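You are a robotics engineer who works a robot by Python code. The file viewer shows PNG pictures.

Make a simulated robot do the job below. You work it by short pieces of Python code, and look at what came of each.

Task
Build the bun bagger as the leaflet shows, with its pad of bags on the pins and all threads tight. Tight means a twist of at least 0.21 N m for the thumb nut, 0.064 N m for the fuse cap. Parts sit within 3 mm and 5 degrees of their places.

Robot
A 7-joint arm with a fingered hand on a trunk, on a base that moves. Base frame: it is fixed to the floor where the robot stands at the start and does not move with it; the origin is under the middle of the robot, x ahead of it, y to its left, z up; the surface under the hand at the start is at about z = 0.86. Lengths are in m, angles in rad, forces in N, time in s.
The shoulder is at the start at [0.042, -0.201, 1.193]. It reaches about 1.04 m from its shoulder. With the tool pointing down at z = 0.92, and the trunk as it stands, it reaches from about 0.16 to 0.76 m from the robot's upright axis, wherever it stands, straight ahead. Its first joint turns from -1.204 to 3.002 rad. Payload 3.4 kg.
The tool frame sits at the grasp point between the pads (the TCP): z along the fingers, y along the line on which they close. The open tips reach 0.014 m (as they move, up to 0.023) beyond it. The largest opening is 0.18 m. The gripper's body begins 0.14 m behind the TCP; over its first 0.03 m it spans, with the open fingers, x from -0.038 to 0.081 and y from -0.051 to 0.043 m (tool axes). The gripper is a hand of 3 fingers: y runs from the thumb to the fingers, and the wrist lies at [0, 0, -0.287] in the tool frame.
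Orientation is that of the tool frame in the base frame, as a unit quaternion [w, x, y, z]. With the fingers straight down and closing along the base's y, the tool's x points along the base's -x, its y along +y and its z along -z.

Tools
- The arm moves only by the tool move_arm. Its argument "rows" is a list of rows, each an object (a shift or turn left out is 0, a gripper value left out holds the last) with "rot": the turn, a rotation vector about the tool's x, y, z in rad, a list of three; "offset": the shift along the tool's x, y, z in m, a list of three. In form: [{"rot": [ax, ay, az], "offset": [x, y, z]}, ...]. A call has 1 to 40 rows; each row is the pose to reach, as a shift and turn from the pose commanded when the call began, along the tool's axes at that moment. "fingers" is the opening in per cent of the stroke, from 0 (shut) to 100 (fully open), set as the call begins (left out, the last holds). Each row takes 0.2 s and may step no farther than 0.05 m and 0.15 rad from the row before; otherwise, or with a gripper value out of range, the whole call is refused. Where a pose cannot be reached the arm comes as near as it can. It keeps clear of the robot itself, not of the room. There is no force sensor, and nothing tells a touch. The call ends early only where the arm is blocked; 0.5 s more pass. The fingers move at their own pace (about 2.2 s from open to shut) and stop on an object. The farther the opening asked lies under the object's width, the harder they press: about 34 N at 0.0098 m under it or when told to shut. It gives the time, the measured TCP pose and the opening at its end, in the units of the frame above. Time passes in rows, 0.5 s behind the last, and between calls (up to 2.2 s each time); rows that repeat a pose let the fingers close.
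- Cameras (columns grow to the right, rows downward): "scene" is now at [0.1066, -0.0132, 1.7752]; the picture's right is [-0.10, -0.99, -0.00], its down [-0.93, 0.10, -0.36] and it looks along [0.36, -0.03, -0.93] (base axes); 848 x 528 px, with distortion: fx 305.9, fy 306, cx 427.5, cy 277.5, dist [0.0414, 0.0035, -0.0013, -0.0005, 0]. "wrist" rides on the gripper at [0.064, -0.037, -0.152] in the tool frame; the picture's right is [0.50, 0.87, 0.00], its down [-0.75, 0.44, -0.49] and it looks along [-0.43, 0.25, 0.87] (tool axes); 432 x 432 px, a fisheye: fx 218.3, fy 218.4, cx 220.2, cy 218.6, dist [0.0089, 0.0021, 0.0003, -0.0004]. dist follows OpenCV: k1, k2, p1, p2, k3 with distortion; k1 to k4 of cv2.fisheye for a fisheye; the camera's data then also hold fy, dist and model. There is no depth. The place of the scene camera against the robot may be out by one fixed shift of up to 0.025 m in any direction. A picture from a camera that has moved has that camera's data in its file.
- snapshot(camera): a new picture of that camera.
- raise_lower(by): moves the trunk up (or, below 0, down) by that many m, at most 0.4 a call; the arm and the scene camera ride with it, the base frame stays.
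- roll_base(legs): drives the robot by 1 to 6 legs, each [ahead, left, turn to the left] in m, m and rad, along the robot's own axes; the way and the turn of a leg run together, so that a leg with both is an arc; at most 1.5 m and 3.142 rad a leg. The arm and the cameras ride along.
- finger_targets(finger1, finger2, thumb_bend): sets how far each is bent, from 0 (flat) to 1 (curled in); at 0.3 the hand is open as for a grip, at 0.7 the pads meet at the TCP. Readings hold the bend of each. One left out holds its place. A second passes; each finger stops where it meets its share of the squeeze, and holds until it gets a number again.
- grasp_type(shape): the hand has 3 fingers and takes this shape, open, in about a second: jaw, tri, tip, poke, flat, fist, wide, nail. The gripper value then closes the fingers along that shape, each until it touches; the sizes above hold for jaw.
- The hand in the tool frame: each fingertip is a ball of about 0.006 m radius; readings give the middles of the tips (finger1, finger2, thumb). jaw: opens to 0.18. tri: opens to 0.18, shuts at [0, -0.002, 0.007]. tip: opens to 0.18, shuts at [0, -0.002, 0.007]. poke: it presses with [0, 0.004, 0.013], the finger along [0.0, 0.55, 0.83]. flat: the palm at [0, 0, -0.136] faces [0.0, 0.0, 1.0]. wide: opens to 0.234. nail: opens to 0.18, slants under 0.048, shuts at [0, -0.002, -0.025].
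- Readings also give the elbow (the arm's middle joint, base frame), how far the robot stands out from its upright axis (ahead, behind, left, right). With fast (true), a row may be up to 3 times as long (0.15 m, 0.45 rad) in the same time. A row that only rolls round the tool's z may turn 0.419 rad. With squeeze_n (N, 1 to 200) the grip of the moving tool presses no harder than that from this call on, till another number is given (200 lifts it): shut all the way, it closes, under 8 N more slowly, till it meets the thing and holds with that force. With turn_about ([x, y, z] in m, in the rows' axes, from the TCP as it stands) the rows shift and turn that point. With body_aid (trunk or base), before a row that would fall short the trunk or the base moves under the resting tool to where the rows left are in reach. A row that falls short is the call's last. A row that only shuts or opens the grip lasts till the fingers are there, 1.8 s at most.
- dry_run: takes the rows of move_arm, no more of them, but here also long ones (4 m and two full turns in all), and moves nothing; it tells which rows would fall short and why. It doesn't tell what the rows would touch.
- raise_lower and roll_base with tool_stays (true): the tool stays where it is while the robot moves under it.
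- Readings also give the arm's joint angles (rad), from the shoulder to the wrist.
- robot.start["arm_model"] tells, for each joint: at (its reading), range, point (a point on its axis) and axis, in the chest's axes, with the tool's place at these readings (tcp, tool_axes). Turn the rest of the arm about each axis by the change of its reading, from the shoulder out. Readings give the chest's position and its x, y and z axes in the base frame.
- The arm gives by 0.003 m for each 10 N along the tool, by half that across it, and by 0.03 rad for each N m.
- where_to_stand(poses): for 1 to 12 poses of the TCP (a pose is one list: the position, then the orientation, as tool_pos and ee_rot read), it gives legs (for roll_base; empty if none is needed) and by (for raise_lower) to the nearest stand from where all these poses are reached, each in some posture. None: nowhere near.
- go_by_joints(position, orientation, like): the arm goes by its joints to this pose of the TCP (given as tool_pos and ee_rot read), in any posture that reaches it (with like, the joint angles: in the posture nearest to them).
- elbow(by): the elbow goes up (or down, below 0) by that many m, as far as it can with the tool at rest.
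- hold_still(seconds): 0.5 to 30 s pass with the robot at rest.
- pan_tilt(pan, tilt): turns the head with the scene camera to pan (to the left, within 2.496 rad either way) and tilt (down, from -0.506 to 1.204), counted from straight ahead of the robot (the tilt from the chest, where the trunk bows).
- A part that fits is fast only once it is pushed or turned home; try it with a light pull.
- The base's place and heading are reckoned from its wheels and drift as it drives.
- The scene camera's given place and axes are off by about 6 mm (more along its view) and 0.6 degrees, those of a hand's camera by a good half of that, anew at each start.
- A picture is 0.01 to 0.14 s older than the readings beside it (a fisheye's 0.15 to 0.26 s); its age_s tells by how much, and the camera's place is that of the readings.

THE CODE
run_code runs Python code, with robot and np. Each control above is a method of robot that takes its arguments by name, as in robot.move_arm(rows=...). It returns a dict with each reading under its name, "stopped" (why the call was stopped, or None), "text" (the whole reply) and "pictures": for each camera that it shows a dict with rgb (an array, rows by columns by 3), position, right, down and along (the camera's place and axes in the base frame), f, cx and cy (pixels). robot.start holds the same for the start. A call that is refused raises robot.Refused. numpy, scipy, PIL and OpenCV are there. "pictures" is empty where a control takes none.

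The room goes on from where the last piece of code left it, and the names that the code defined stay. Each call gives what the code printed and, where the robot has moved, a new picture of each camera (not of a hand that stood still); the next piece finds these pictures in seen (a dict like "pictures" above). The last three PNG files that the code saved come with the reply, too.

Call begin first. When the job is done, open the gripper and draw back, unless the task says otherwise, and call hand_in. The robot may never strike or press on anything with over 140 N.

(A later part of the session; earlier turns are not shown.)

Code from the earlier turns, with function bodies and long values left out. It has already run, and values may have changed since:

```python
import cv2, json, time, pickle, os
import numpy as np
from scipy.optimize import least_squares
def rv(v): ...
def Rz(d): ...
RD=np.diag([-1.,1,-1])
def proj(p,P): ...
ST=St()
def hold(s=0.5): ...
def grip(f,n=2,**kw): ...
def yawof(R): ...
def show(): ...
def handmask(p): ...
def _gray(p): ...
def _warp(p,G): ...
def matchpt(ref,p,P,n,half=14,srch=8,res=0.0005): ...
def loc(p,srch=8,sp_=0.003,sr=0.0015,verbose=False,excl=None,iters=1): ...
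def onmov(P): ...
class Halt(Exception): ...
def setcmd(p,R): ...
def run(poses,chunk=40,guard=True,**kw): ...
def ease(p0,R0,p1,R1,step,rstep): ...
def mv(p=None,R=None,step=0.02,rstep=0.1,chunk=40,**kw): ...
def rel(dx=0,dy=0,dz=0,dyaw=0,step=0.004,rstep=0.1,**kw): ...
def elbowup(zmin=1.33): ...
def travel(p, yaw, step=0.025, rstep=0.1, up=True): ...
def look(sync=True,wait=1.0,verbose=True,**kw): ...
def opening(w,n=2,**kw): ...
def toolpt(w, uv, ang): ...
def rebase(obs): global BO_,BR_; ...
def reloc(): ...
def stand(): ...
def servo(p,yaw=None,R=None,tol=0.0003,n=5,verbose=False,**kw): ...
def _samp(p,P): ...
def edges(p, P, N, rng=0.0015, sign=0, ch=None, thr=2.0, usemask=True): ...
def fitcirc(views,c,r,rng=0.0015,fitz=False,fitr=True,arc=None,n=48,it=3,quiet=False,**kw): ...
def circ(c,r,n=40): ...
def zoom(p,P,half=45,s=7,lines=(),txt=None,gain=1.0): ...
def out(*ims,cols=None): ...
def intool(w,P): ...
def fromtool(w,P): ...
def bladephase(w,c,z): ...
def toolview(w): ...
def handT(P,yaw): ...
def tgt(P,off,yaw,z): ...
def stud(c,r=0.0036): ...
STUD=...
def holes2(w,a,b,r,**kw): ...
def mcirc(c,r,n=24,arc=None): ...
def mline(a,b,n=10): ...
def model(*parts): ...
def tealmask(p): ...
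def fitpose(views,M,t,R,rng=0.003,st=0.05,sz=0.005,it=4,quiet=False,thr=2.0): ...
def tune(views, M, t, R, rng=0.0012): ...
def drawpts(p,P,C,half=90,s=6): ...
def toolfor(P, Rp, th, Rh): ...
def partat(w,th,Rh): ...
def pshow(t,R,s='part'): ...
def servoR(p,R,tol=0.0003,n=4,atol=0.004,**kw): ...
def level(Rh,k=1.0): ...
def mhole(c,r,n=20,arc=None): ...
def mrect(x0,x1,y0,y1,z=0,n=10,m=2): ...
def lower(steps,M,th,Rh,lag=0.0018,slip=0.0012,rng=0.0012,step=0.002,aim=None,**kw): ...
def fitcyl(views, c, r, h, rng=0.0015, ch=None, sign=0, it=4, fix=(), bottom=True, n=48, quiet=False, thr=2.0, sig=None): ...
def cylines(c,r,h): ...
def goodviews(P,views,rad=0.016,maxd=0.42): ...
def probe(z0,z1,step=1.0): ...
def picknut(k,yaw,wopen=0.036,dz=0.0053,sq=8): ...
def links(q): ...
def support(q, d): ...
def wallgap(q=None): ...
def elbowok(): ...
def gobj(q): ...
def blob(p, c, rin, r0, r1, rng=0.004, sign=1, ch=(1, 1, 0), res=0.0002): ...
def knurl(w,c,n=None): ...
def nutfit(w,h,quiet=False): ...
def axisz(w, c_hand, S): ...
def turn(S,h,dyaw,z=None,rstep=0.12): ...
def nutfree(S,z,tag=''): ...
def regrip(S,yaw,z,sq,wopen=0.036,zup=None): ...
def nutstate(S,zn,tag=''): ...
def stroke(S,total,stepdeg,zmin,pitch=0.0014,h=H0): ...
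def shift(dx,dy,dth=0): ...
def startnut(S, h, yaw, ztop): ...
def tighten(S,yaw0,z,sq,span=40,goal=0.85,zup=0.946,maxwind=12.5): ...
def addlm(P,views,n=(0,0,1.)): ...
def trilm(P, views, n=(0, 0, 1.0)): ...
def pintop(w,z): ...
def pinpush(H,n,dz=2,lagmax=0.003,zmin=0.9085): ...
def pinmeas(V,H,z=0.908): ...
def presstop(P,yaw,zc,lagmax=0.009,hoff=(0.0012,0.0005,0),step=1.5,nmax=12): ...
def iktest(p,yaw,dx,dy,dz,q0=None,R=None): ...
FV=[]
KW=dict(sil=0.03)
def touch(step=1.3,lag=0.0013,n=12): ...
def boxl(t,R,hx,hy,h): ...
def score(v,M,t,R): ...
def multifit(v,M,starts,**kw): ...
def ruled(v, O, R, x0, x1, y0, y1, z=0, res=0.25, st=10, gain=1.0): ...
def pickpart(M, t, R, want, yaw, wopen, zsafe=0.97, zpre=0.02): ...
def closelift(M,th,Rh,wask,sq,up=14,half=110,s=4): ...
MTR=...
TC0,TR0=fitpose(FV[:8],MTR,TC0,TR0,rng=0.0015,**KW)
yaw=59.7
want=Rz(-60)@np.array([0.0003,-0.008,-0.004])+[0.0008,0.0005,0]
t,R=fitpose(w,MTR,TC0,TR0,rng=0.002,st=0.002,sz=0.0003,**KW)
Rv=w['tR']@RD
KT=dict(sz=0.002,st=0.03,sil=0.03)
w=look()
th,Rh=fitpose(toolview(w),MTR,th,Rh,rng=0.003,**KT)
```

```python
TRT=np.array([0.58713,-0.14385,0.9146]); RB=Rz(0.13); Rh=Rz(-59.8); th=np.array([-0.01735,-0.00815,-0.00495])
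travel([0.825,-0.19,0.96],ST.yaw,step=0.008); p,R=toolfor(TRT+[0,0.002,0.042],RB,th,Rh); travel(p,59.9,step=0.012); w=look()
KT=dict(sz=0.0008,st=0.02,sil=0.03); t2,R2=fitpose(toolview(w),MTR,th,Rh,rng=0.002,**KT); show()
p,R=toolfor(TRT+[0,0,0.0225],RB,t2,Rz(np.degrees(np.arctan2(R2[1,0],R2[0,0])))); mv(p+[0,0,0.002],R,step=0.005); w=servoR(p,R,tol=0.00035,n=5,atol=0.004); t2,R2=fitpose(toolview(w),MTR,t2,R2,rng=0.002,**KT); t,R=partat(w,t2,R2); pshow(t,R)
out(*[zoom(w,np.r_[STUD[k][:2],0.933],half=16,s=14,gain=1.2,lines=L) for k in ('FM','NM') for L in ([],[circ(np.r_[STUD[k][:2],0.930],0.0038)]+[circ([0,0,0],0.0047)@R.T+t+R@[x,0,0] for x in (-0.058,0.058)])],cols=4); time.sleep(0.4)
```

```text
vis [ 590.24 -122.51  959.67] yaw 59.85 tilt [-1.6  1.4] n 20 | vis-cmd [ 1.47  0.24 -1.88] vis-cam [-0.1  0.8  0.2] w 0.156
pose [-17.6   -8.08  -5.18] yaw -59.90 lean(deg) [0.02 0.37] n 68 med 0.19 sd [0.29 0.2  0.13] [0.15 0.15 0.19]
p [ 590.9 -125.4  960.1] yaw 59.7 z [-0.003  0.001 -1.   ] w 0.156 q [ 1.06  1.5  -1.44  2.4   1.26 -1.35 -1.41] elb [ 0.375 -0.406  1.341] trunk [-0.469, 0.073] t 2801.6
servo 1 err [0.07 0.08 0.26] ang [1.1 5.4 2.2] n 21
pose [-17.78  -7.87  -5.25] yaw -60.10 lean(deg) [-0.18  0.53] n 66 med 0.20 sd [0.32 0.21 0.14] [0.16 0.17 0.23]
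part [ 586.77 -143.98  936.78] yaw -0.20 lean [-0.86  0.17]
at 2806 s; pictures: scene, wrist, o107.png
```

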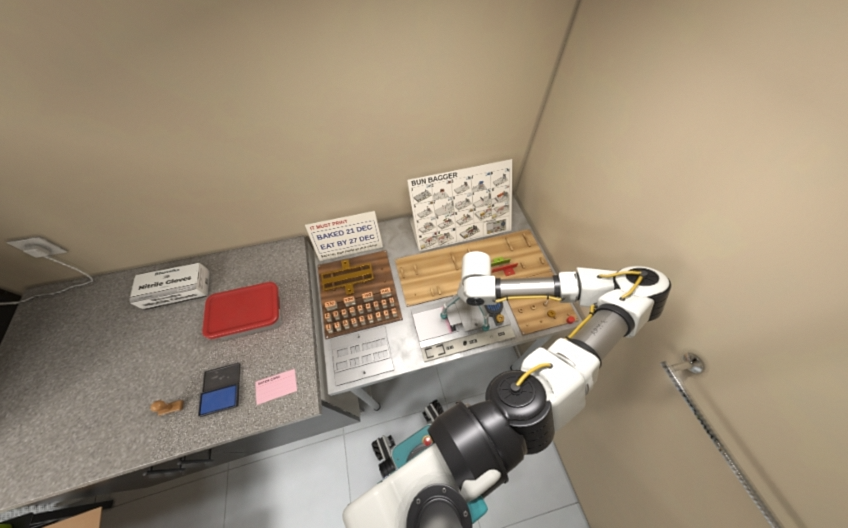

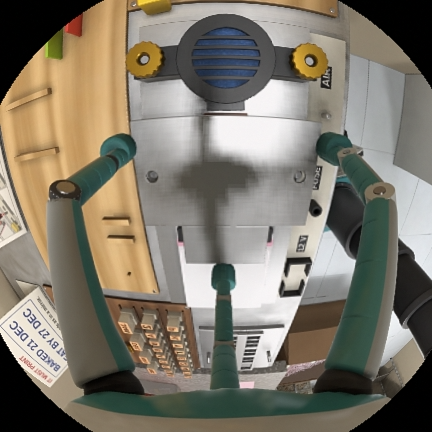

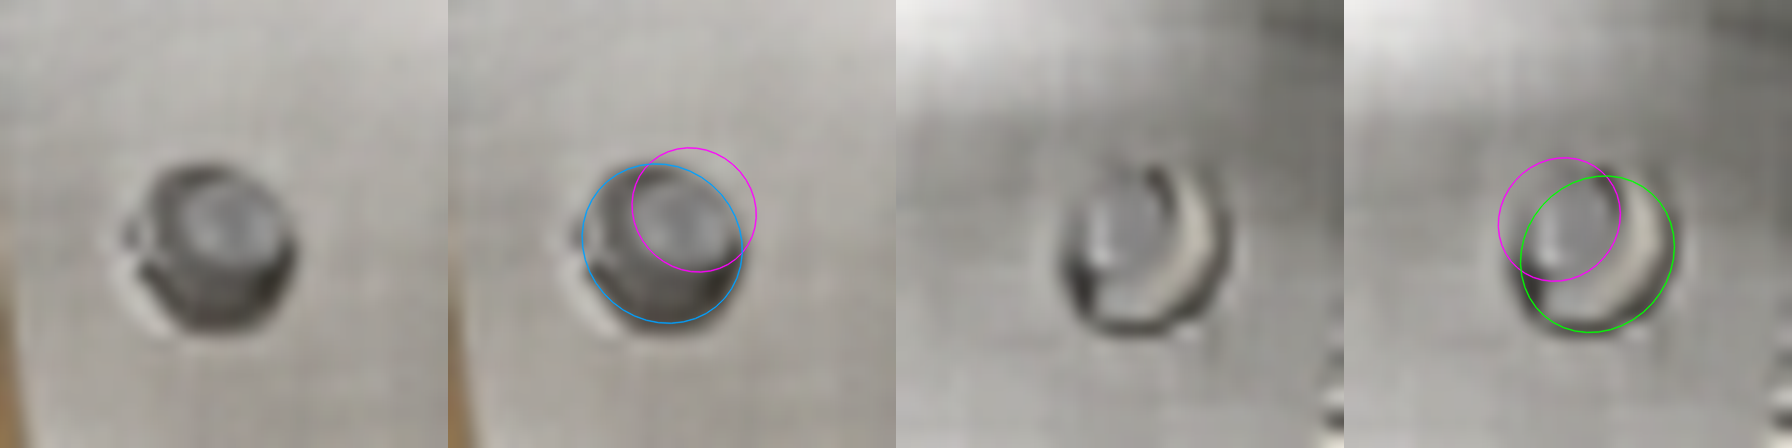

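```python
rel(dx=0.3,dy=0.1,dz=-1.5,dyaw=0.25,step=0.002)
w,t2,R2=lower([1.5,1.5,2,2,3,3,3,2,1.5,1.5],MTR,t2,R2,lag=0.0018,slip=0.0016,**KT); print(ST.w,ST.tips*1000)
out(zoom(w,TRT,half=130,s=4)); time.sleep(0.4)
```

```text
lag -1.2 z 937.9 inhand [ 0.1 -0.8  0.2] part [ 588.01 -143.97  932.75] yaw 0.67 lean [-0.32  0.65]
lag -1.4 z 936.2 inhand [-0.1 -0.8 -0. ] part [ 587.85 -144.47  930.83] yaw 0.63 lean [0.02 0.28]
lag -0.9 z 934.6 inhand [ 0.  -0.9 -0.2] part [ 587.7  -144.55  929.12] yaw 0.49 lean [0.01 0.4 ]
lag -1.8 z 931.7 inhand [-0.1 -0.6 -0.2] part [ 587.4 -144.3  926.2] yaw 0.34 lean [-0.02  0.39]
lag 0.0 z 930.5 inhand [ 0.1 -0.8 -0.2] part [ 588.27 -144.66  925.06] yaw 0.46 lean [0.35 0.23]
lag -0.4 z 927.2 inhand [-0.2 -0.8 -0.4] part [ 587.75 -144.58  921.51] yaw 0.37 lean [0.18 0.12]
lag -0.2 z 924.3 inhand [-0.4 -1.  -0.7] part [ 587.71 -144.14  918.29] yaw 0.64 lean [-0.17 -0.1 ]
lag -1.1 z 921.5 inhand [-0.6 -0.7 -0.6] part [ 587.47 -144.49  915.6 ] yaw 0.27 lean [-0.4 -0. ]
lag 0.1 z 921.2 inhand [-0.5 -0.6 -0.4] part [ 587.44 -144.6   915.48] yaw 0.09 lean [-0.61  0.21]
lag -0.1 z 919.4 inhand [-0.5 -0.8 -0.2] part [ 587.74 -144.73  913.95] yaw 0.32 lean [0.26 0.14]
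0.1511 [[ 74.8  43.4   8. ]
 [-61.5  36.4   8.6]
 [  0.2 -82.6   6.8]]
at 2824 s; pictures: scene, wrist, o108.png
```

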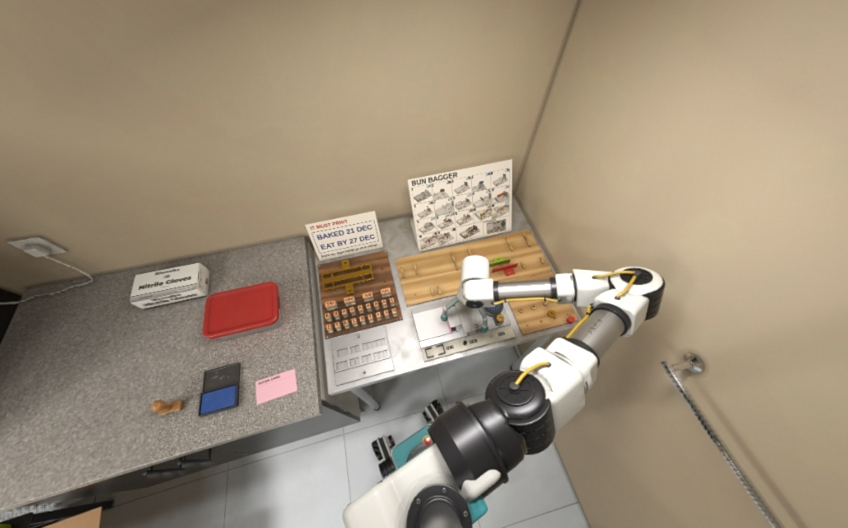

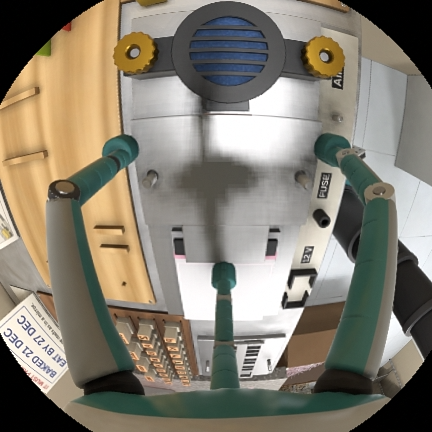

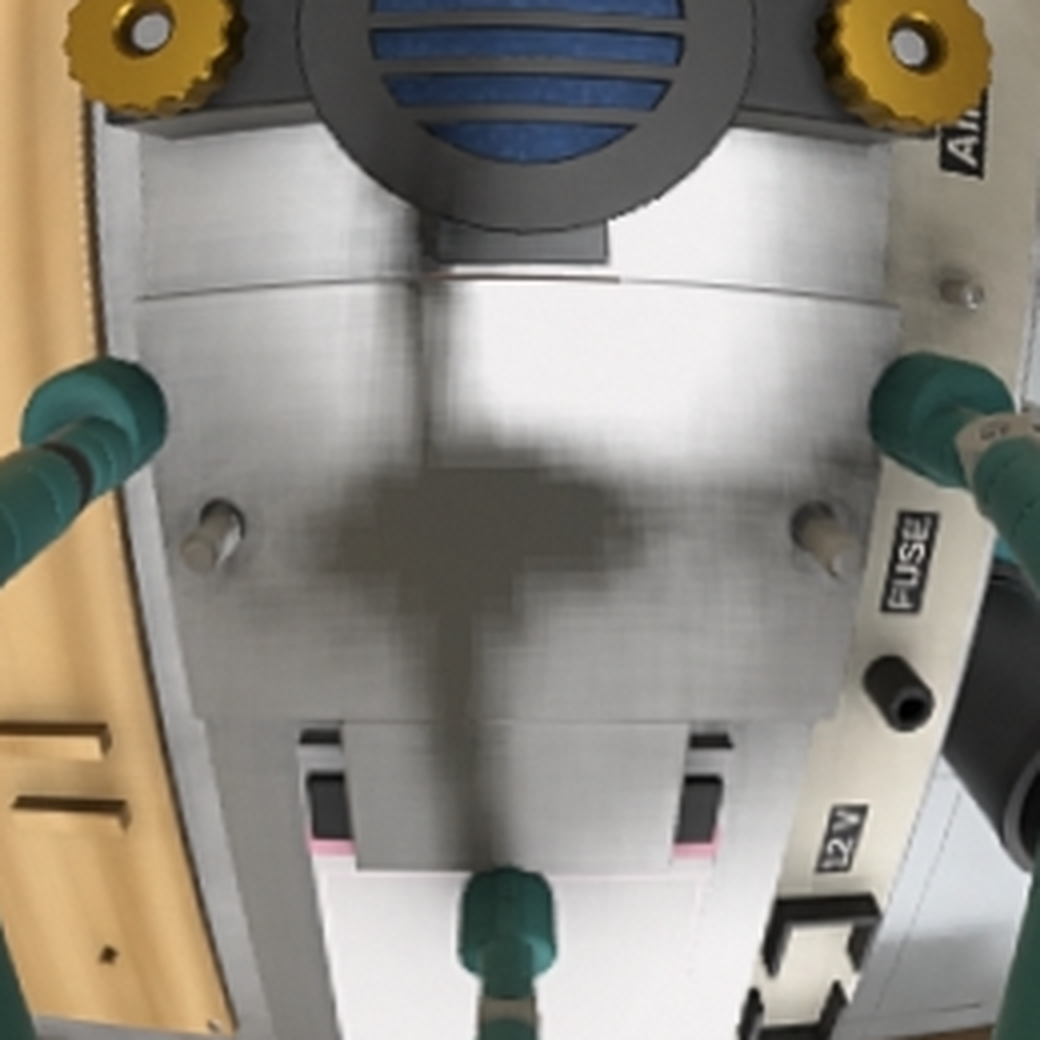

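```python
w,t2,R2=lower([1.2,1.2],MTR,t2,R2,lag=0.0018,slip=0.0016,**KT)
opening(0.176,n=1); hold(0.8); rel(dz=35,step=0.007); w=look()
opening(0.02,n=2,squeeze_n=15); grip(0,n=1,squeeze_n=15); hold(0.5)
for x,yaw in ((0.61,90),(0.564,30)):
    travel([x,-0.144,0.95],yaw); w=look(verbose=False)
    w=presstop(np.array([x,-0.144,0.9146]),yaw,0.9285,lagmax=0.0045,step=1.7,nmax=9); mv([x,-0.144,0.95],step=0.008)
mv([0.587,-0.14,0.965],step=0.01); opening(0.15,n=2)
V=[]
for p,y in (([0.587,-0.13,0.96],60),([0.587,-0.14,0.96],-30),([0.587,-0.14,0.96],-120)):
    travel(p,y); V.append(look())
tT,RT_=fitpose(V,MTR,TRT,RB,rng=0.002,**KW)
out(*[zoom(v,TRT,half=90,s=3) for v in V]); time.sleep(0.4)
```

```text
lag 0.3 z 918.6 inhand [0.1 0.1 0.3] part [ 587.68 -144.62  913.43] yaw 0.25 lean [ 0.22 -0.45]
lag 0.6 z 917.7 inhand [ 0.1 -0.   0.8] part [ 587.26 -144.47  913.12] yaw 0.17 lean [ 0.02 -0.41]
vis [ 589.11 -124.8   951.78] yaw 60.38 tilt [ 3.1 -0.5] n 18 | vis-cmd [-0.04 -0.25 -0.35] vis-cam [0.2 1.2 1.5] w 0.175
servo 2 err [ 0.65 -0.63 -0.45] ang [2.2 5.6 1.6] n 13
(z,lag,w,n) [(930.4, -0.8, 0.3, 12), (929.1, -0.5, 0.3, 12), (927.4, -0.5, 0.3, 11), (927.2, 1.0, 0.3, 11), (927.2, 2.7, 0.3, 10), (926.7, 4.0, 0.3, 8), (926.8, 5.7, 0.3, 12)]
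servo 2 err [0.3  0.47 0.23] ang [-1.7 -2.2 -2.9] n 8
(z,lag,w,n) [(930.9, 0.3, 0.3, 8), (928.8, -0.0, 0.3, 6), (927.9, 0.7, 0.3, 7), (927.7, 2.2, 0.3, 7), (927.5, 3.8, 0.3, 7), (927.0, 4.9, 0.3, 7)]
vis [ 587.95 -130.14  959.78] yaw 59.94 tilt [-0.7 -3.9] n 18 | vis-cmd [ 0.95 -0.14 -0.22] vis-cam [0.3 1.4 0.4] w 0.1478
vis [ 586.42 -139.52  959.03] yaw -30.02 tilt [4.3 5.2] n 20 | vis-cmd [-0.58  0.48 -0.97] vis-cam [0.2 0.3 0.5] w 0.1478
vis [ 589.29 -140.35  960.57] yaw -120.02 tilt [-8.  1.] n 13 | vis-cmd [ 2.29 -0.35  0.57] vis-cam [-0.3  0.9  0.2] w 0.1478
pose [ 587.84 -144.82  913.66] yaw 0.11 lean(deg) [ 0.23 -0.46] n 212 med 0.25 sd [0.15 0.17 0.06] [0.08 0.07 0.11]
at 2889 s; pictures: scene, wrist, o109.png
```

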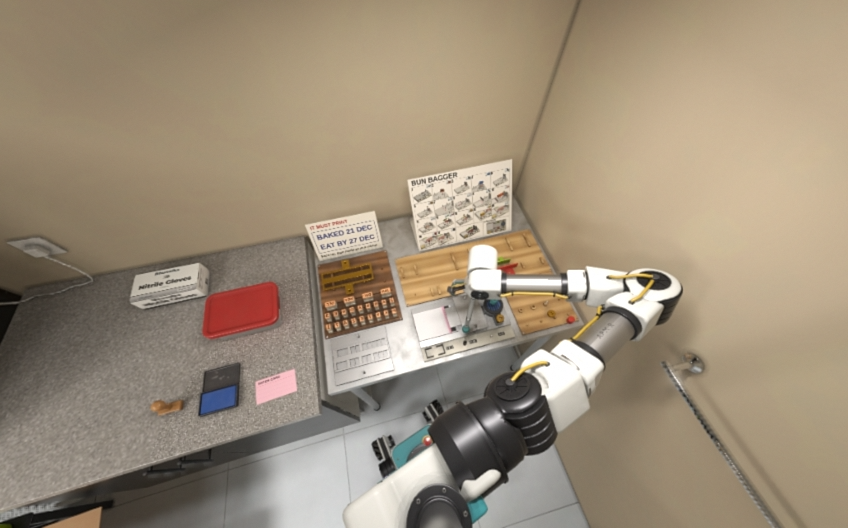

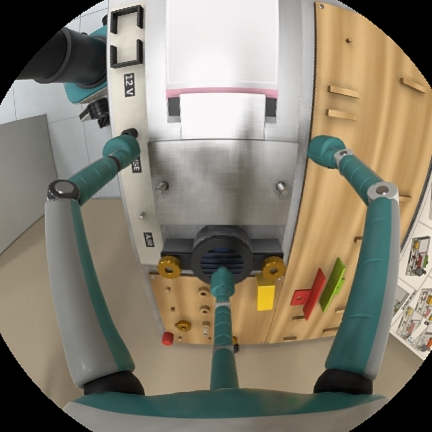

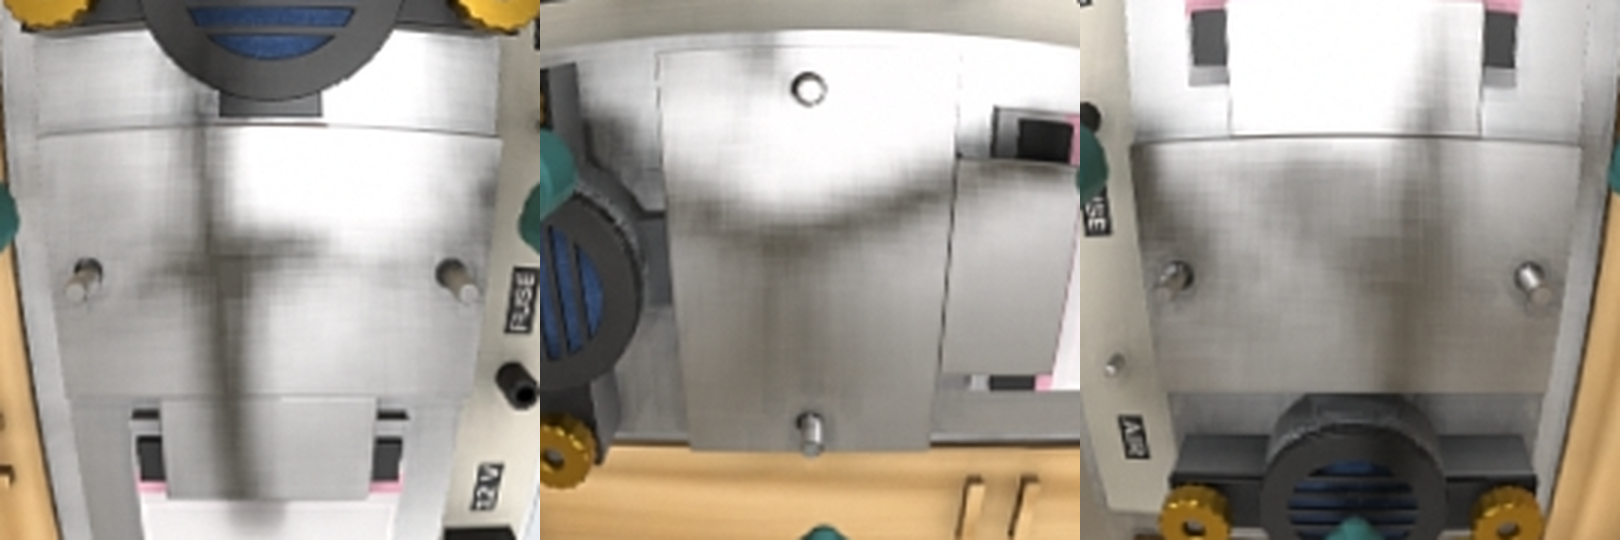

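```python
VG=[tealmask(v) for v in FV[4:]]
cg,rg=fitcirc(VG,[0.7932,-0.3458,0.8732],0.0045,fitz=True,ch=[0,1,-1],sign=1); cr,rr=fitcirc(VG,[0.7251,-0.3658,0.8732],0.0045,fitz=True,ch=[1,-1,0],sign=1)
ims=[ruled(v,[0.76,-0.345,z],np.eye(3),-55,55,-70,80,res=0.25) for z in (0.8728,0.8952) for v in (FV[5],FV[6],FV[7])]
out(*ims,cols=3); time.sleep(0.5)
for v in FV[5:8]: print(v['position'])
```

```text
circ [ 792.9  -345.97  872.57] d 8.98 n 285 med 0.28
circ [ 724.75 -366.09  872.33] d 8.86 n 288 med 0.23
[ 0.7755 -0.2788  1.0971]
[ 0.6991 -0.3423  1.0981]
[ 0.7833 -0.4222  1.0973]
at 2889 s; pictures: o110.png
```

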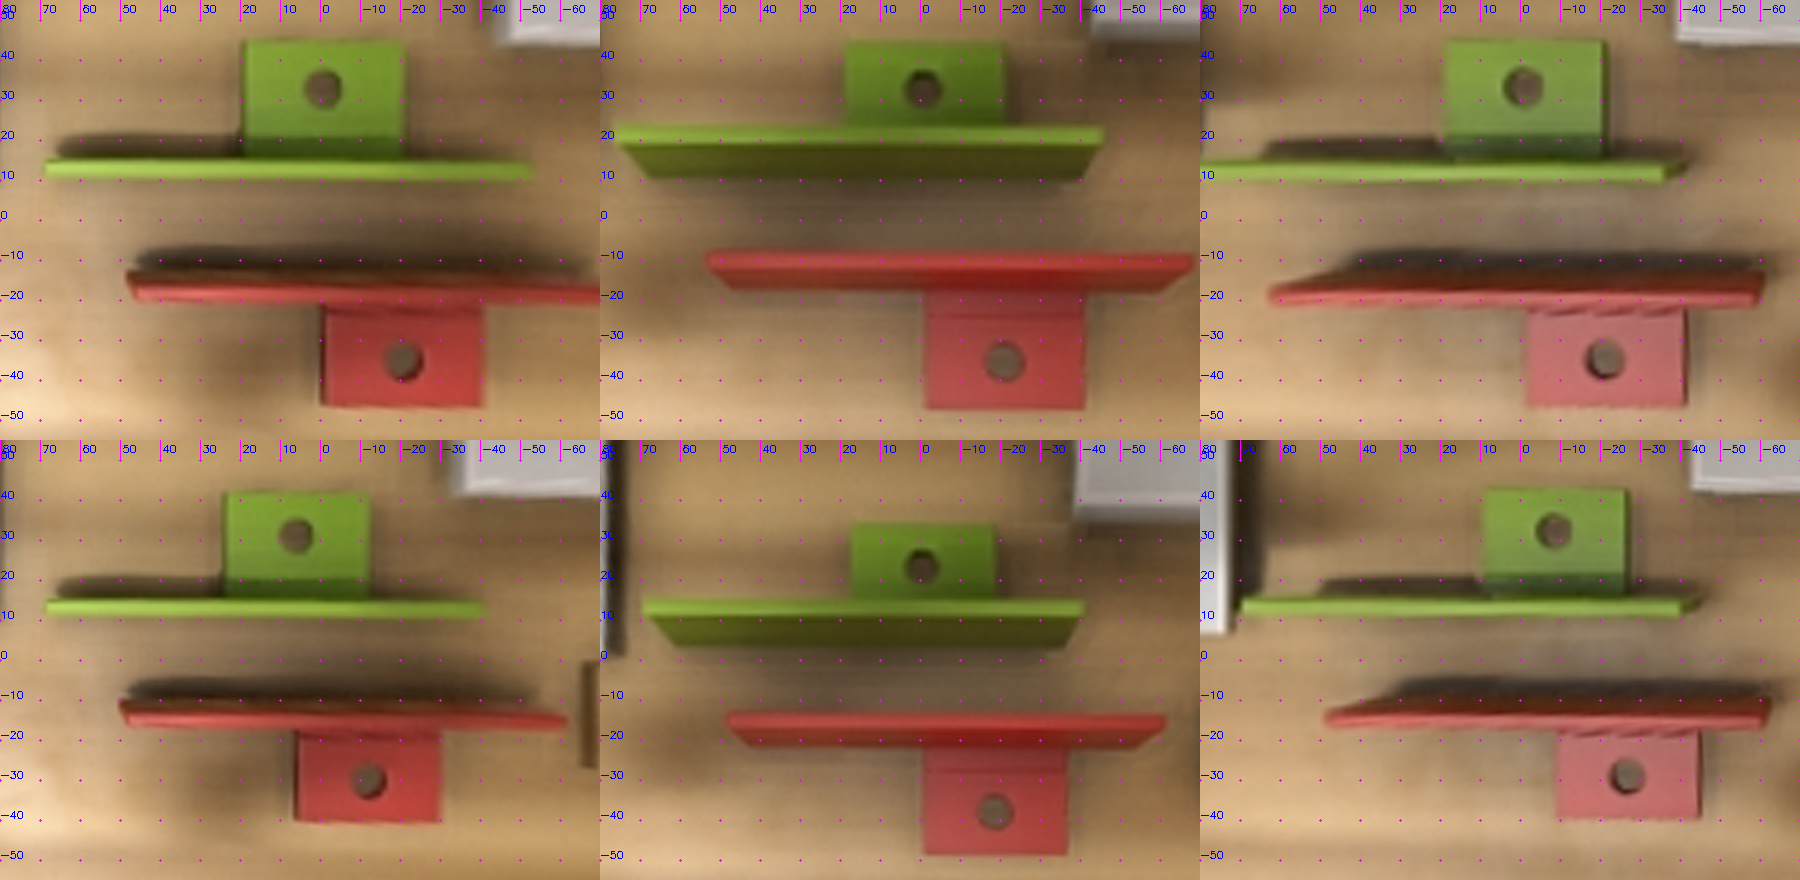

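View /workdir/final2.png

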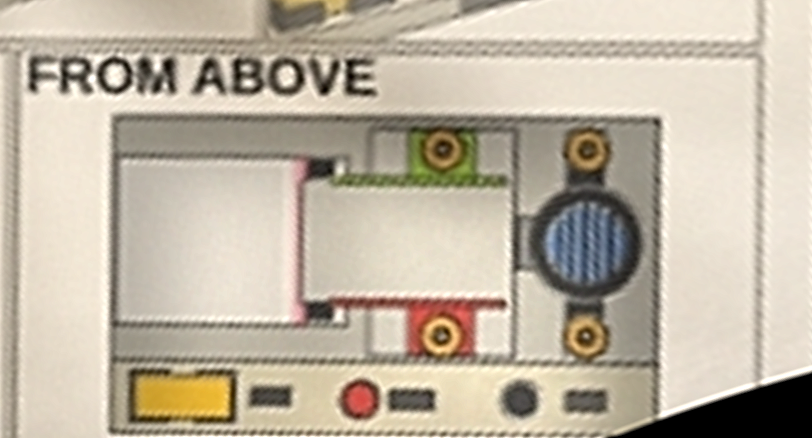

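```python
def guideM(s):
    H=22.3; P,N=model(mhole([0,0,0],4.65),mline([12,-18,0],[12,18,0],10),mline([-11,-20,0],[10,-20,0],7),mline([10,20,0],[-11,20,0],7),
        mline([-18,-38,H],[-18,68,H],24),mline([-22,68,H],[-22,-38,H],24),mline([-21,-40,H],[-19,-40,H],2),mline([-19,70,H],[-21,70,H],2),
        mline([-18,-38,-4],[-18,-23,-4],5),mline([-18,23,-4],[-18,66,-4],10))
    P=P.copy(); N=N.copy(); P[:,0]*=s; N[:,0]*=s; return P,N
MG=guideM(1); MRd=guideM(-1); MG=(MG[0][:-15],MG[1][:-15]); MRd=(MRd[0][:-15],MRd[1][:-15])
GC,GR=fitpose(FV[4:],MG,cg,np.eye(3),rng=0.0015,**KW); RC,RR=fitpose(FV[4:],MRd,cr,np.eye(3),rng=0.0015,**KW)
GR=Rz(np.degrees(np.arctan2(GR[1,0],GR[0,0]))); yg=np.degrees(np.arctan2(GR[1,0],GR[0,0]))
# thumb on the tab side: tool +y = -x of the part. wall centre at tool y=-2.7
want=Rz(-90)@np.array([0.020,-0.0106,-0.0243])+[0.001,-0.0025,0]
w,th,Rh=pickpart(MG,GC,GR,want,90+yg,0.023,zsafe=0.975,zpre=0.02); show()
out(drawpts(toolview(w),MG[0]@Rh.T+th,[0,0,-0.01],half=100,s=5)); time.sleep(0.4)
```

```text
pose [ 792.72 -346.1   872.64] yaw -0.24 lean(deg) [ 0.49 -0.43] n 340 med 0.24 sd [0.28 0.2  0.08] [0.07 0.07 0.12]
pose [ 724.58 -366.54  871.86] yaw -0.27 lean(deg) [0.64 1.2 ] n 272 med 0.27 sd [0.36 0.19 0.1 ] [0.07 0.07 0.14]
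vis [ 771.05 -337.24  924.47] yaw 89.69 tilt [ 2.7 -5.6] n 53 | vis-cmd [ 0.79 -0.83 -0.47] vis-cam [ 1.2  1.7 -0.3] w 0.0233
pose [ 793.61 -346.18  872.57] yaw -2.87 lean(deg) [0.01 0.01] n 44 med 0.45 sd [0.11 0.11 0.2 ] [0.11 0.21 0.29]
servo 2 err [-0.05 -0.36  0.44] ang [6.1 3.9 1.2] n 53
servo 2 err [ 0.18 -0.37 -0.07] ang [6.  3.3 1.4] n 45
pose [ 793.64 -346.06  872.43] yaw -2.84 lean(deg) [0.04 0.01] n 35 med 0.38 sd [0.11 0.11 0.18] [0.1  0.2  0.28]
before [ -9.66 -22.65 -24.65] yaw -92.52 lean [-0.33 -0.23]
p [ 770.4 -338.8  895.4] yaw 89.6 z [ 0.004 -0.005 -1.   ] w 0.0233 q [ 0.78  1.31 -1.04  1.47  1.39 -1.31 -2.72] elb [ 0.414 -0.374  1.286] trunk [-0.469, 0.073] t 2916.0
at 2916 s; pictures: scene, wrist, o111.png
```

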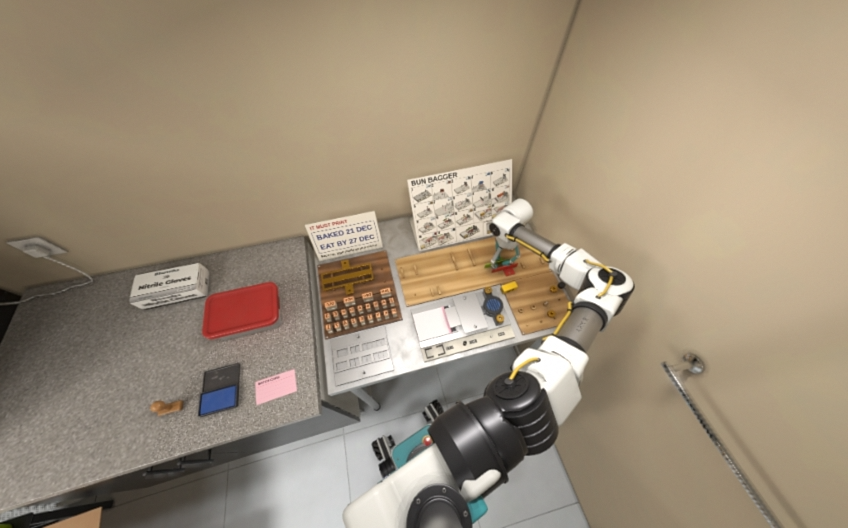

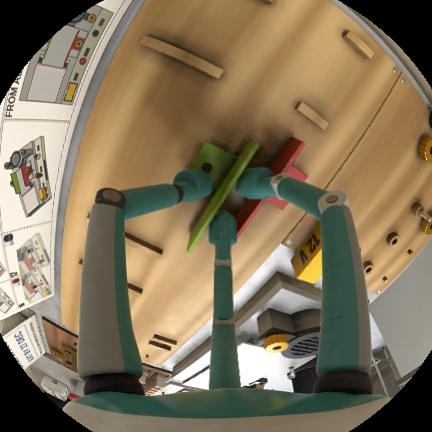

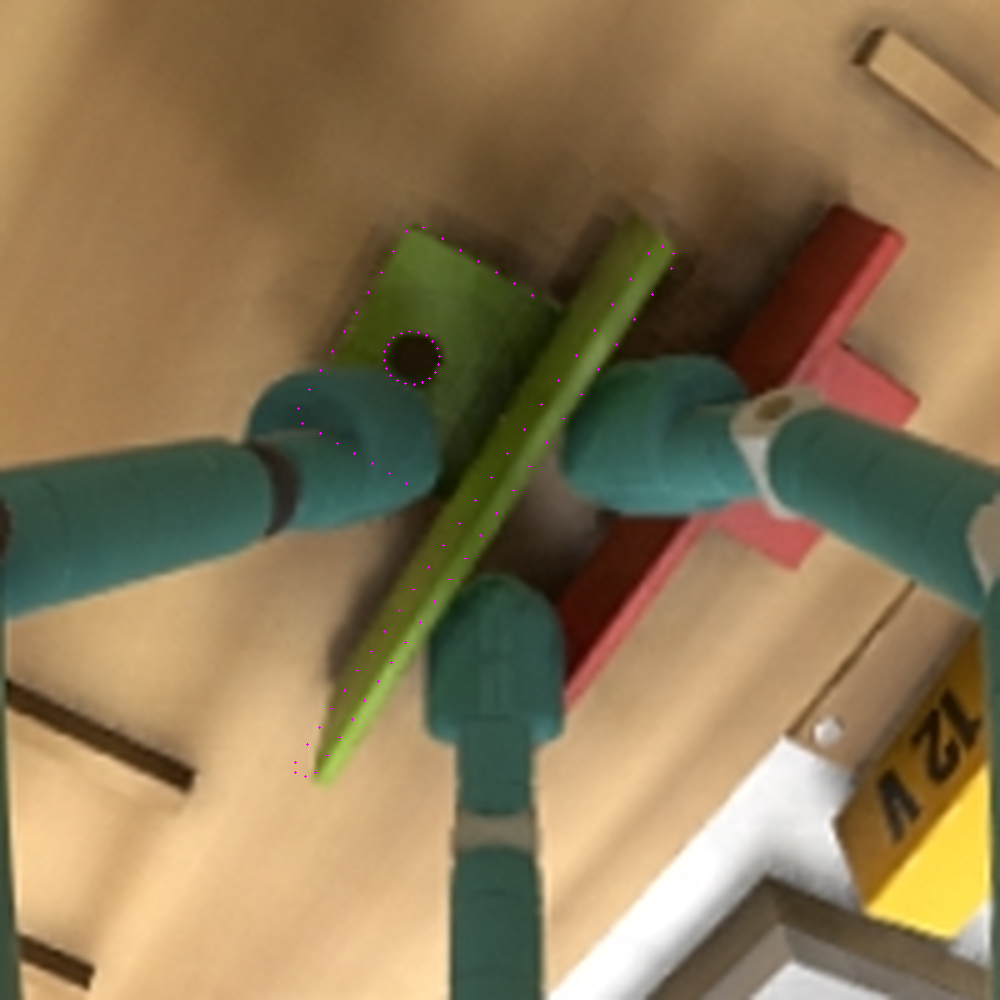

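```python
src='''
def solid(*parts):
    # parts: ((P,N), depth in mm)
    return np.vstack([p[0][0] for p in parts]),np.vstack([p[0][1] for p in parts]),np.concatenate([np.full(len(p[0][0]),p[1]/1000) for p in parts])
def silpts(v,M,t,R):
    P=M[0]@R.T+t; N=M[1]@R.T; low=((v['position']-P)*N).sum(1)>0
    return M[0]-np.outer(low*M[2],[0,0,1.])
def fitsil(views,M,t,R,ch,rng=0.003,st=0.03,sz=0.001,it=4,quiet=False,thr=4.0):
    if isinstance(views,dict): views=[views]
    views=[tealmask(v) for v in views]; t0=np.array(t,float); R0=R.copy(); x=np.zeros(6)
    for k in range(it):
        Rr=rv(x[:3])@R0; tt=t0+x[3:]; N=M[1]@Rr.T; ob=[]
        for v in views:
            Q=silpts(v,M,tt,Rr); P=Q@Rr.T+tt; d,s=edges(v,P,N,max(0.001,rng*0.55**k),thr=thr,ch=ch,sign=-1); ok=s>0
            if ok.sum()<3: continue
            U=proj(v,P+d[:,None]*N); Tn=proj(v,P+d[:,None]*N+1e-4*np.cross(N,Rr[:,2]))-U; Tn/=np.linalg.norm(Tn,axis=1)[:,None]
            ob.append((v,Q[ok],U[ok],np.c_[-Tn[:,1],Tn[:,0]][ok]))
        f=lambda x:np.concatenate([((proj(v,Q@(rv(x[:3])@R0).T+t0+x[3:])-U)*n).sum(1) for v,Q,U,n in ob])
        w=np.ones(len(f(x)))
        for j in range(4):
            s=least_squares(lambda x:np.r_[f(x)*w/0.4,x[:2]/st,x[5]/sz],x,x_scale=1e-3); x=s.x; e=f(x); w=1/np.sqrt(1+(e/0.4)**2)
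    Rr=rv(x[:3])@R0; tt=t0+x[3:]; sd=np.sqrt(np.diag(np.linalg.inv(s.jac.T@s.jac)))
    if not quiet: print('sil',(tt*1000).round(2),'yaw %.2f'%np.degrees(np.arctan2(Rr[1,0],Rr[0,0])),'lean',np.degrees(Rr[:2,2]).round(2),'n',len(e),'med %.2f'%np.median(np.abs(e)),'sd',np.degrees(sd[:3]).round(2),(sd[3:]*1000).round(2))
    return tt,Rr
def drawsil(v,M,t,R,C=None,half=100,s=5): return drawpts(v,silpts(v,M,t,R)@R.T+t,t if C is None else C,half,s)
def guideS(s):
    H=22.3; P,N,D=solid((mhole([0,0,0],4.65),4),(mline([12,-18,0],[12,18,0],12),4),(mline([-13,-20,0],[10,-20,0],9),4),(mline([10,20,0],[-13,20,0],9),4),
        (mline([-18,-38,H],[-18,68,H],30),H+4),(mline([-22,68,H],[-22,-38,H],30),H+4),(mline([-21,-40,H],[-19,-40,H],3),H+4),(mline([-19,70,H],[-21,70,H],3),H+4))
    P[:,0]*=s; N[:,0]*=s; return P,N,D
'''
open('/workdir/lib23.py','w').write(src); exec(src)
SG=guideS(1); SR=guideS(-1); CG=[-1,1.5,-0.5]; CR=[1,-1.2,0.2]
GC,GR=fitsil(FV[4:],SG,cg,np.eye(3),CG,st=0.002); RC,RR=fitsil(FV[4:],SR,cr,np.eye(3),CR,st=0.002)
t,R=fitsil(w,SG,GC,GR,CG,st=0.002,sz=0.0003); Rv=w['tR']@RD; th=Rv.T@(t-w['tp']); Rh=Rv.T@R; pshow(th,Rh,'before')
out(drawsil(w,SG,t,R,w['tp']-[0,0,0.01]),drawsil(FV[7],SR,RC,RR)); time.sleep(0.4)
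```

```text
sil [ 792.79 -345.99  873.59] yaw -0.32 lean [ 0.17 -0.06] n 598 med 0.28 sd [0.1  0.08 0.05] [0.03 0.04 0.09]
sil [ 724.66 -366.05  873.  ] yaw -0.34 lean [-0.15 -0.01] n 513 med 0.28 sd [0.1  0.08 0.06] [0.03 0.04 0.1 ]
sil [ 793.   -345.78  873.5 ] yaw -0.38 lean [ 0.16 -0.05] n 94 med 0.25 sd [0.11 0.1  0.1 ] [0.07 0.11 0.24]
before [ -9.39 -22.01 -23.57] yaw -90.06 lean [-0.39 -0.35]
at 2916 s; pictures: o112.png
```

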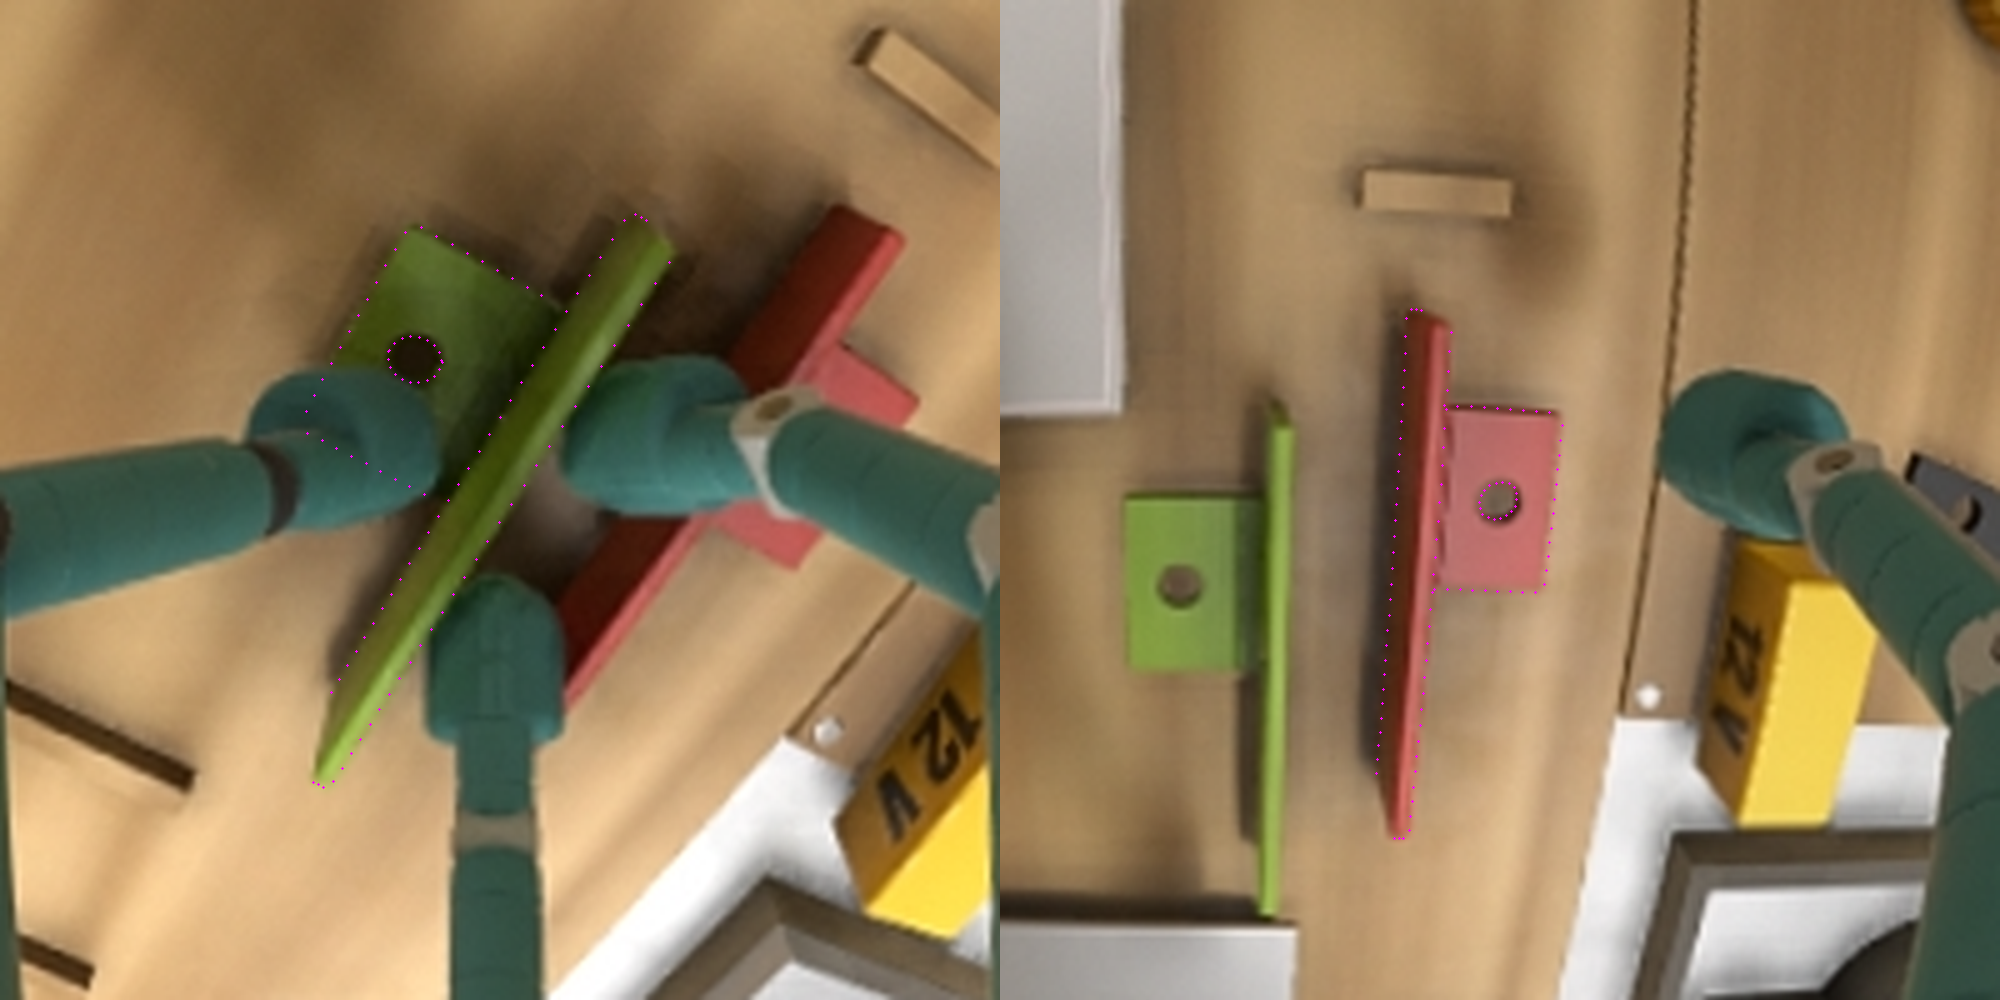

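```python
def closelift2(M,ch,th,Rh,wask,sq,up=14,half=100,s=4):
    opening(wask,n=1,squeeze_n=sq); hold(1.8); print(ST.w,(ST.tips*1000).round(1).tolist())
    w0=look(sync=False,verbose=False); th,Rh=fitsil(toolview(w0),M,th,Rh,ch,rng=0.004,sz=0.001,st=0.05)
    rel(dz=up*0.4,step=0.002); rel(dz=up*0.6,step=0.004); w=look(); t2,R2=fitsil(toolview(w),M,th,Rh,ch,rng=0.004,sz=0.001,st=0.1,it=6); print(ST.w)
    out(*[drawsil(toolview(v),M,a,b,[0,0,-0.01],half,s) for v,a,b in ((w0,th,Rh),(w,t2,R2))]); time.sleep(0.4); return w,t2,R2
w,th,Rh=closelift2(SG,CG,th,Rh,0.003,7)
```

```text
0.0036 [[3.7, 3.2, 6.7], [-5.3, 3.1, 6.6], [0.1, -9.2, 7.8]]
sil [ -8.36 -23.22 -23.42] yaw -89.32 lean [-0.64 -1.02] n 79 med 0.21 sd [0.31 0.69 0.15] [0.14 0.08 0.5 ]
vis [ 771.88 -336.28  910.01] yaw 89.68 tilt [ 3.7 -6.1] n 49 | vis-cmd [ 0.92 -0.16 -0.93] vis-cam [1.  1.5 1. ] w 0.0043
sil [ -8.   -23.81 -23.47] yaw -87.79 lean [-1.33 -1.15] n 86 med 0.23 sd [0.28 0.73 0.15] [0.13 0.08 0.46]
0.0043
at 2923 s; pictures: scene, wrist, o113.png
```

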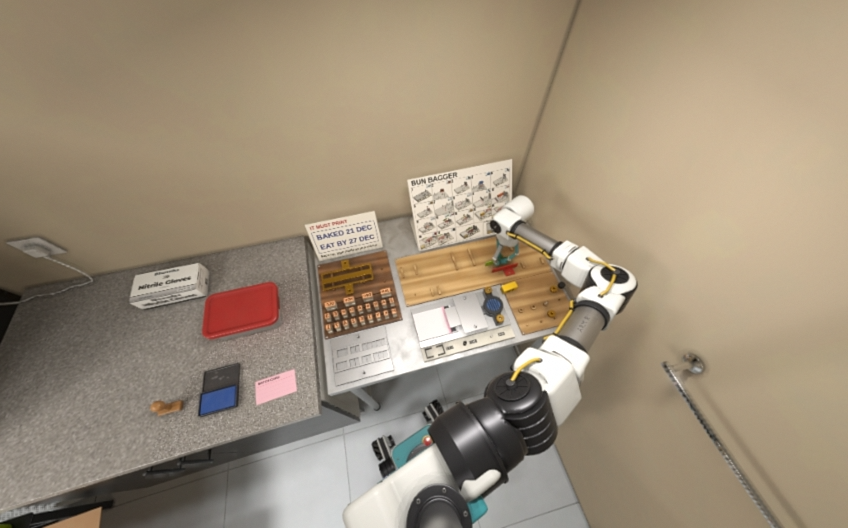

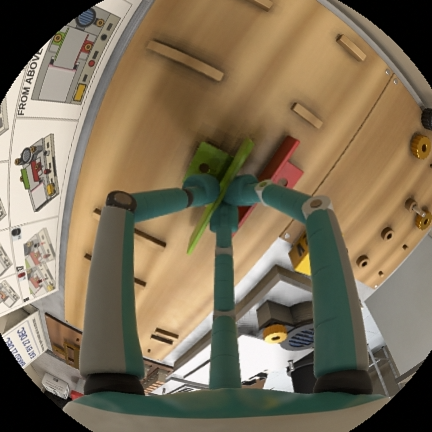

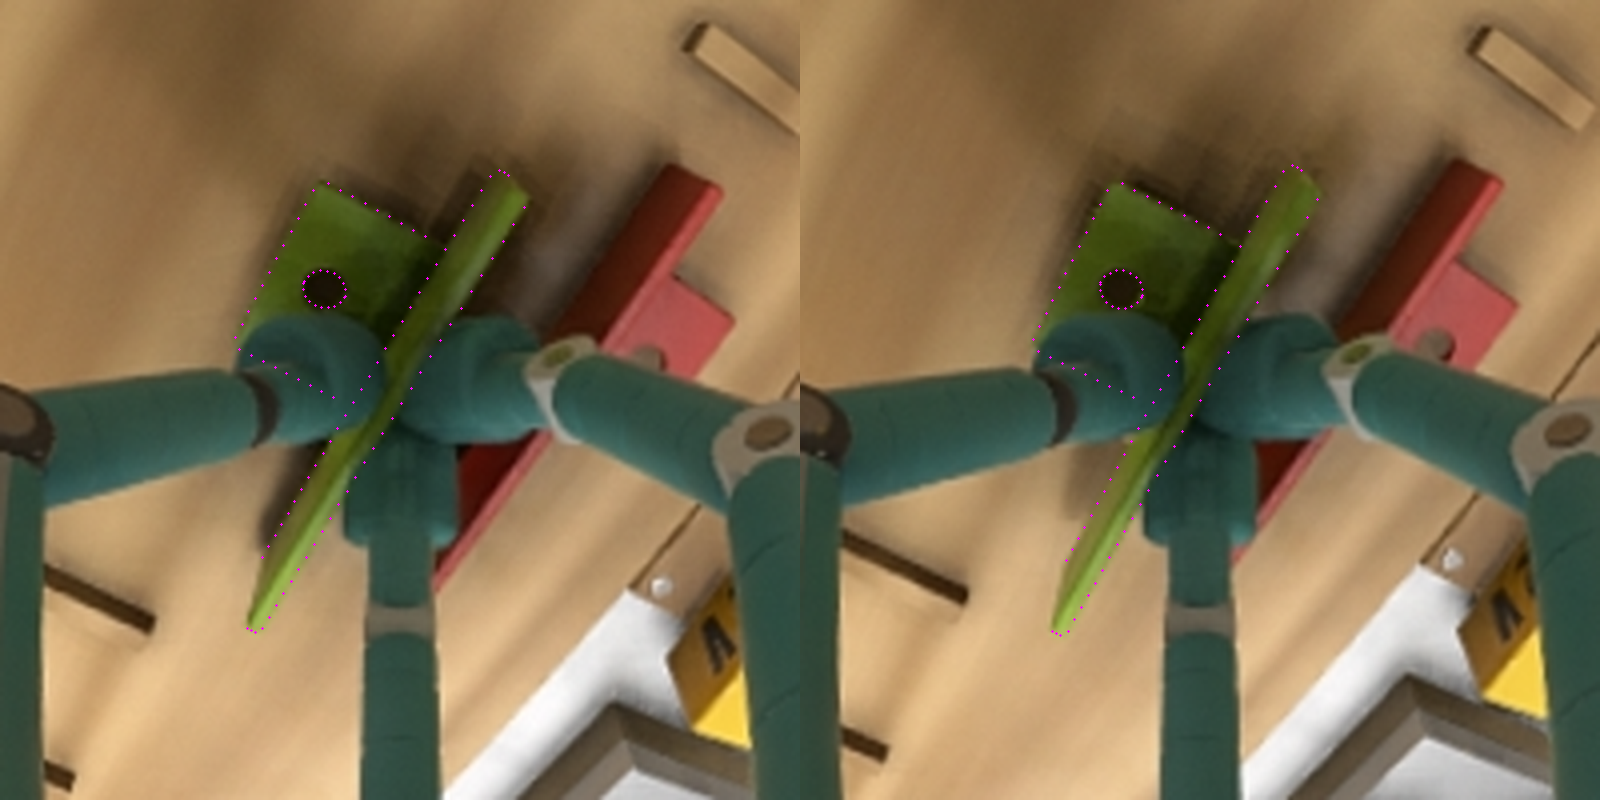

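```python
SF=np.array([0.6450,-0.1437]); SN=np.array([0.52925,-0.1440]); KS=dict(rng=0.003,sz=0.001,st=0.05)
travel([ST.cp_[0],ST.cp_[1],0.94],ST.yaw,step=0.01); hold(1); w=look(); th,Rh=fitsil(toolview(w),SG,th,Rh,CG,**KS)
travel([0.76,-0.31,0.985],ST.yaw,step=0.012); RB=Rz(0.1)
p,R=toolfor(np.r_[SF,0.96],RB,th,Rz(np.degrees(np.arctan2(Rh[1,0],Rh[0,0])))); travel(p,yawof(R),step=0.012); w=look(); th,Rh=fitsil(toolview(w),SG,th,Rh,CG,**KS)
p,R=toolfor(np.r_[SF,0.942],RB,th,Rh); mv(p,R,step=0.005); w=look(); th,Rh=fitsil(toolview(w),SG,th,Rh,CG,**KS)
p,R=toolfor(np.r_[SF,0.938],RB,th,Rh); w=servoR(p,R,tol=0.00035,n=4,atol=0.006); th,Rh=fitsil(toolview(w),SG,th,Rh,CG,**KS); t,R=partat(w,th,Rh); pshow(t,R); show()
out(drawsil(w,SG,t,R,half=100,s=4),zoom(w,t,half=20,s=20,gain=1.5,lines=[circ(np.r_[SF,0.930],0.0038),circ([0,0,-0.004],0.0047)@R.T+t])); time.sleep(0.4)
```

```text
vis [ 771.26 -336.47  941.36] yaw 89.71 tilt [-4.1 -3.1] n 61 | vis-cmd [-0.62 -0.19  1.36] vis-cam [ 0.1  1.2 -0.1] w 0.0044
sil [ -7.92 -23.84 -23.44] yaw -87.55 lean [-1.79 -1.4 ] n 85 med 0.24 sd [0.27 0.7  0.15] [0.13 0.08 0.47]
vis [ 621.71 -135.04  982.74] yaw 87.74 tilt [4.3 4.5] n 18 | vis-cmd [ 0.2  -0.23 -0.7 ] vis-cam [ 0.5  0.5 -0.1] w 0.0044
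sil [ -7.92 -23.55 -23.65] yaw -87.63 lean [-1.43 -1.77] n 75 med 0.25 sd [0.31 0.81 0.17] [0.14 0.09 0.52]
vis [ 621.41 -133.88  965.71] yaw 87.74 tilt [ 30.7 -24.4] n 11 | vis-cmd [0.32 0.37 1.01] vis-cam [-1.   1.9  0.7] w 0.0044
sil [ -7.6  -23.58 -23.97] yaw -87.69 lean [-1.31 -1.03] n 77 med 0.22 sd [0.3  0.73 0.16] [0.13 0.08 0.5 ]
servo 2 err [ 0.05 -0.11  0.17] ang [ 0.9 -4.1  2.5] n 15
sil [ -7.43 -23.76 -23.69] yaw -87.37 lean [-0.89 -0.99] n 74 med 0.22 sd [0.31 0.72 0.15] [0.13 0.08 0.49]
part [ 645.01 -143.5   938.02] yaw 0.29 lean [0.21 0.47]
p [ 622.4 -137.3  961.2] yaw 87.5 z [ 0.013 -0.025 -1.   ] w 0.0044 q [ 1.06  1.47 -1.41  2.31  1.26 -1.37 -1.95] elb [ 0.384 -0.398  1.335] trunk [-0.469, 0.073] t 2942.1
at 2942 s; pictures: scene, wrist, o114.png
```

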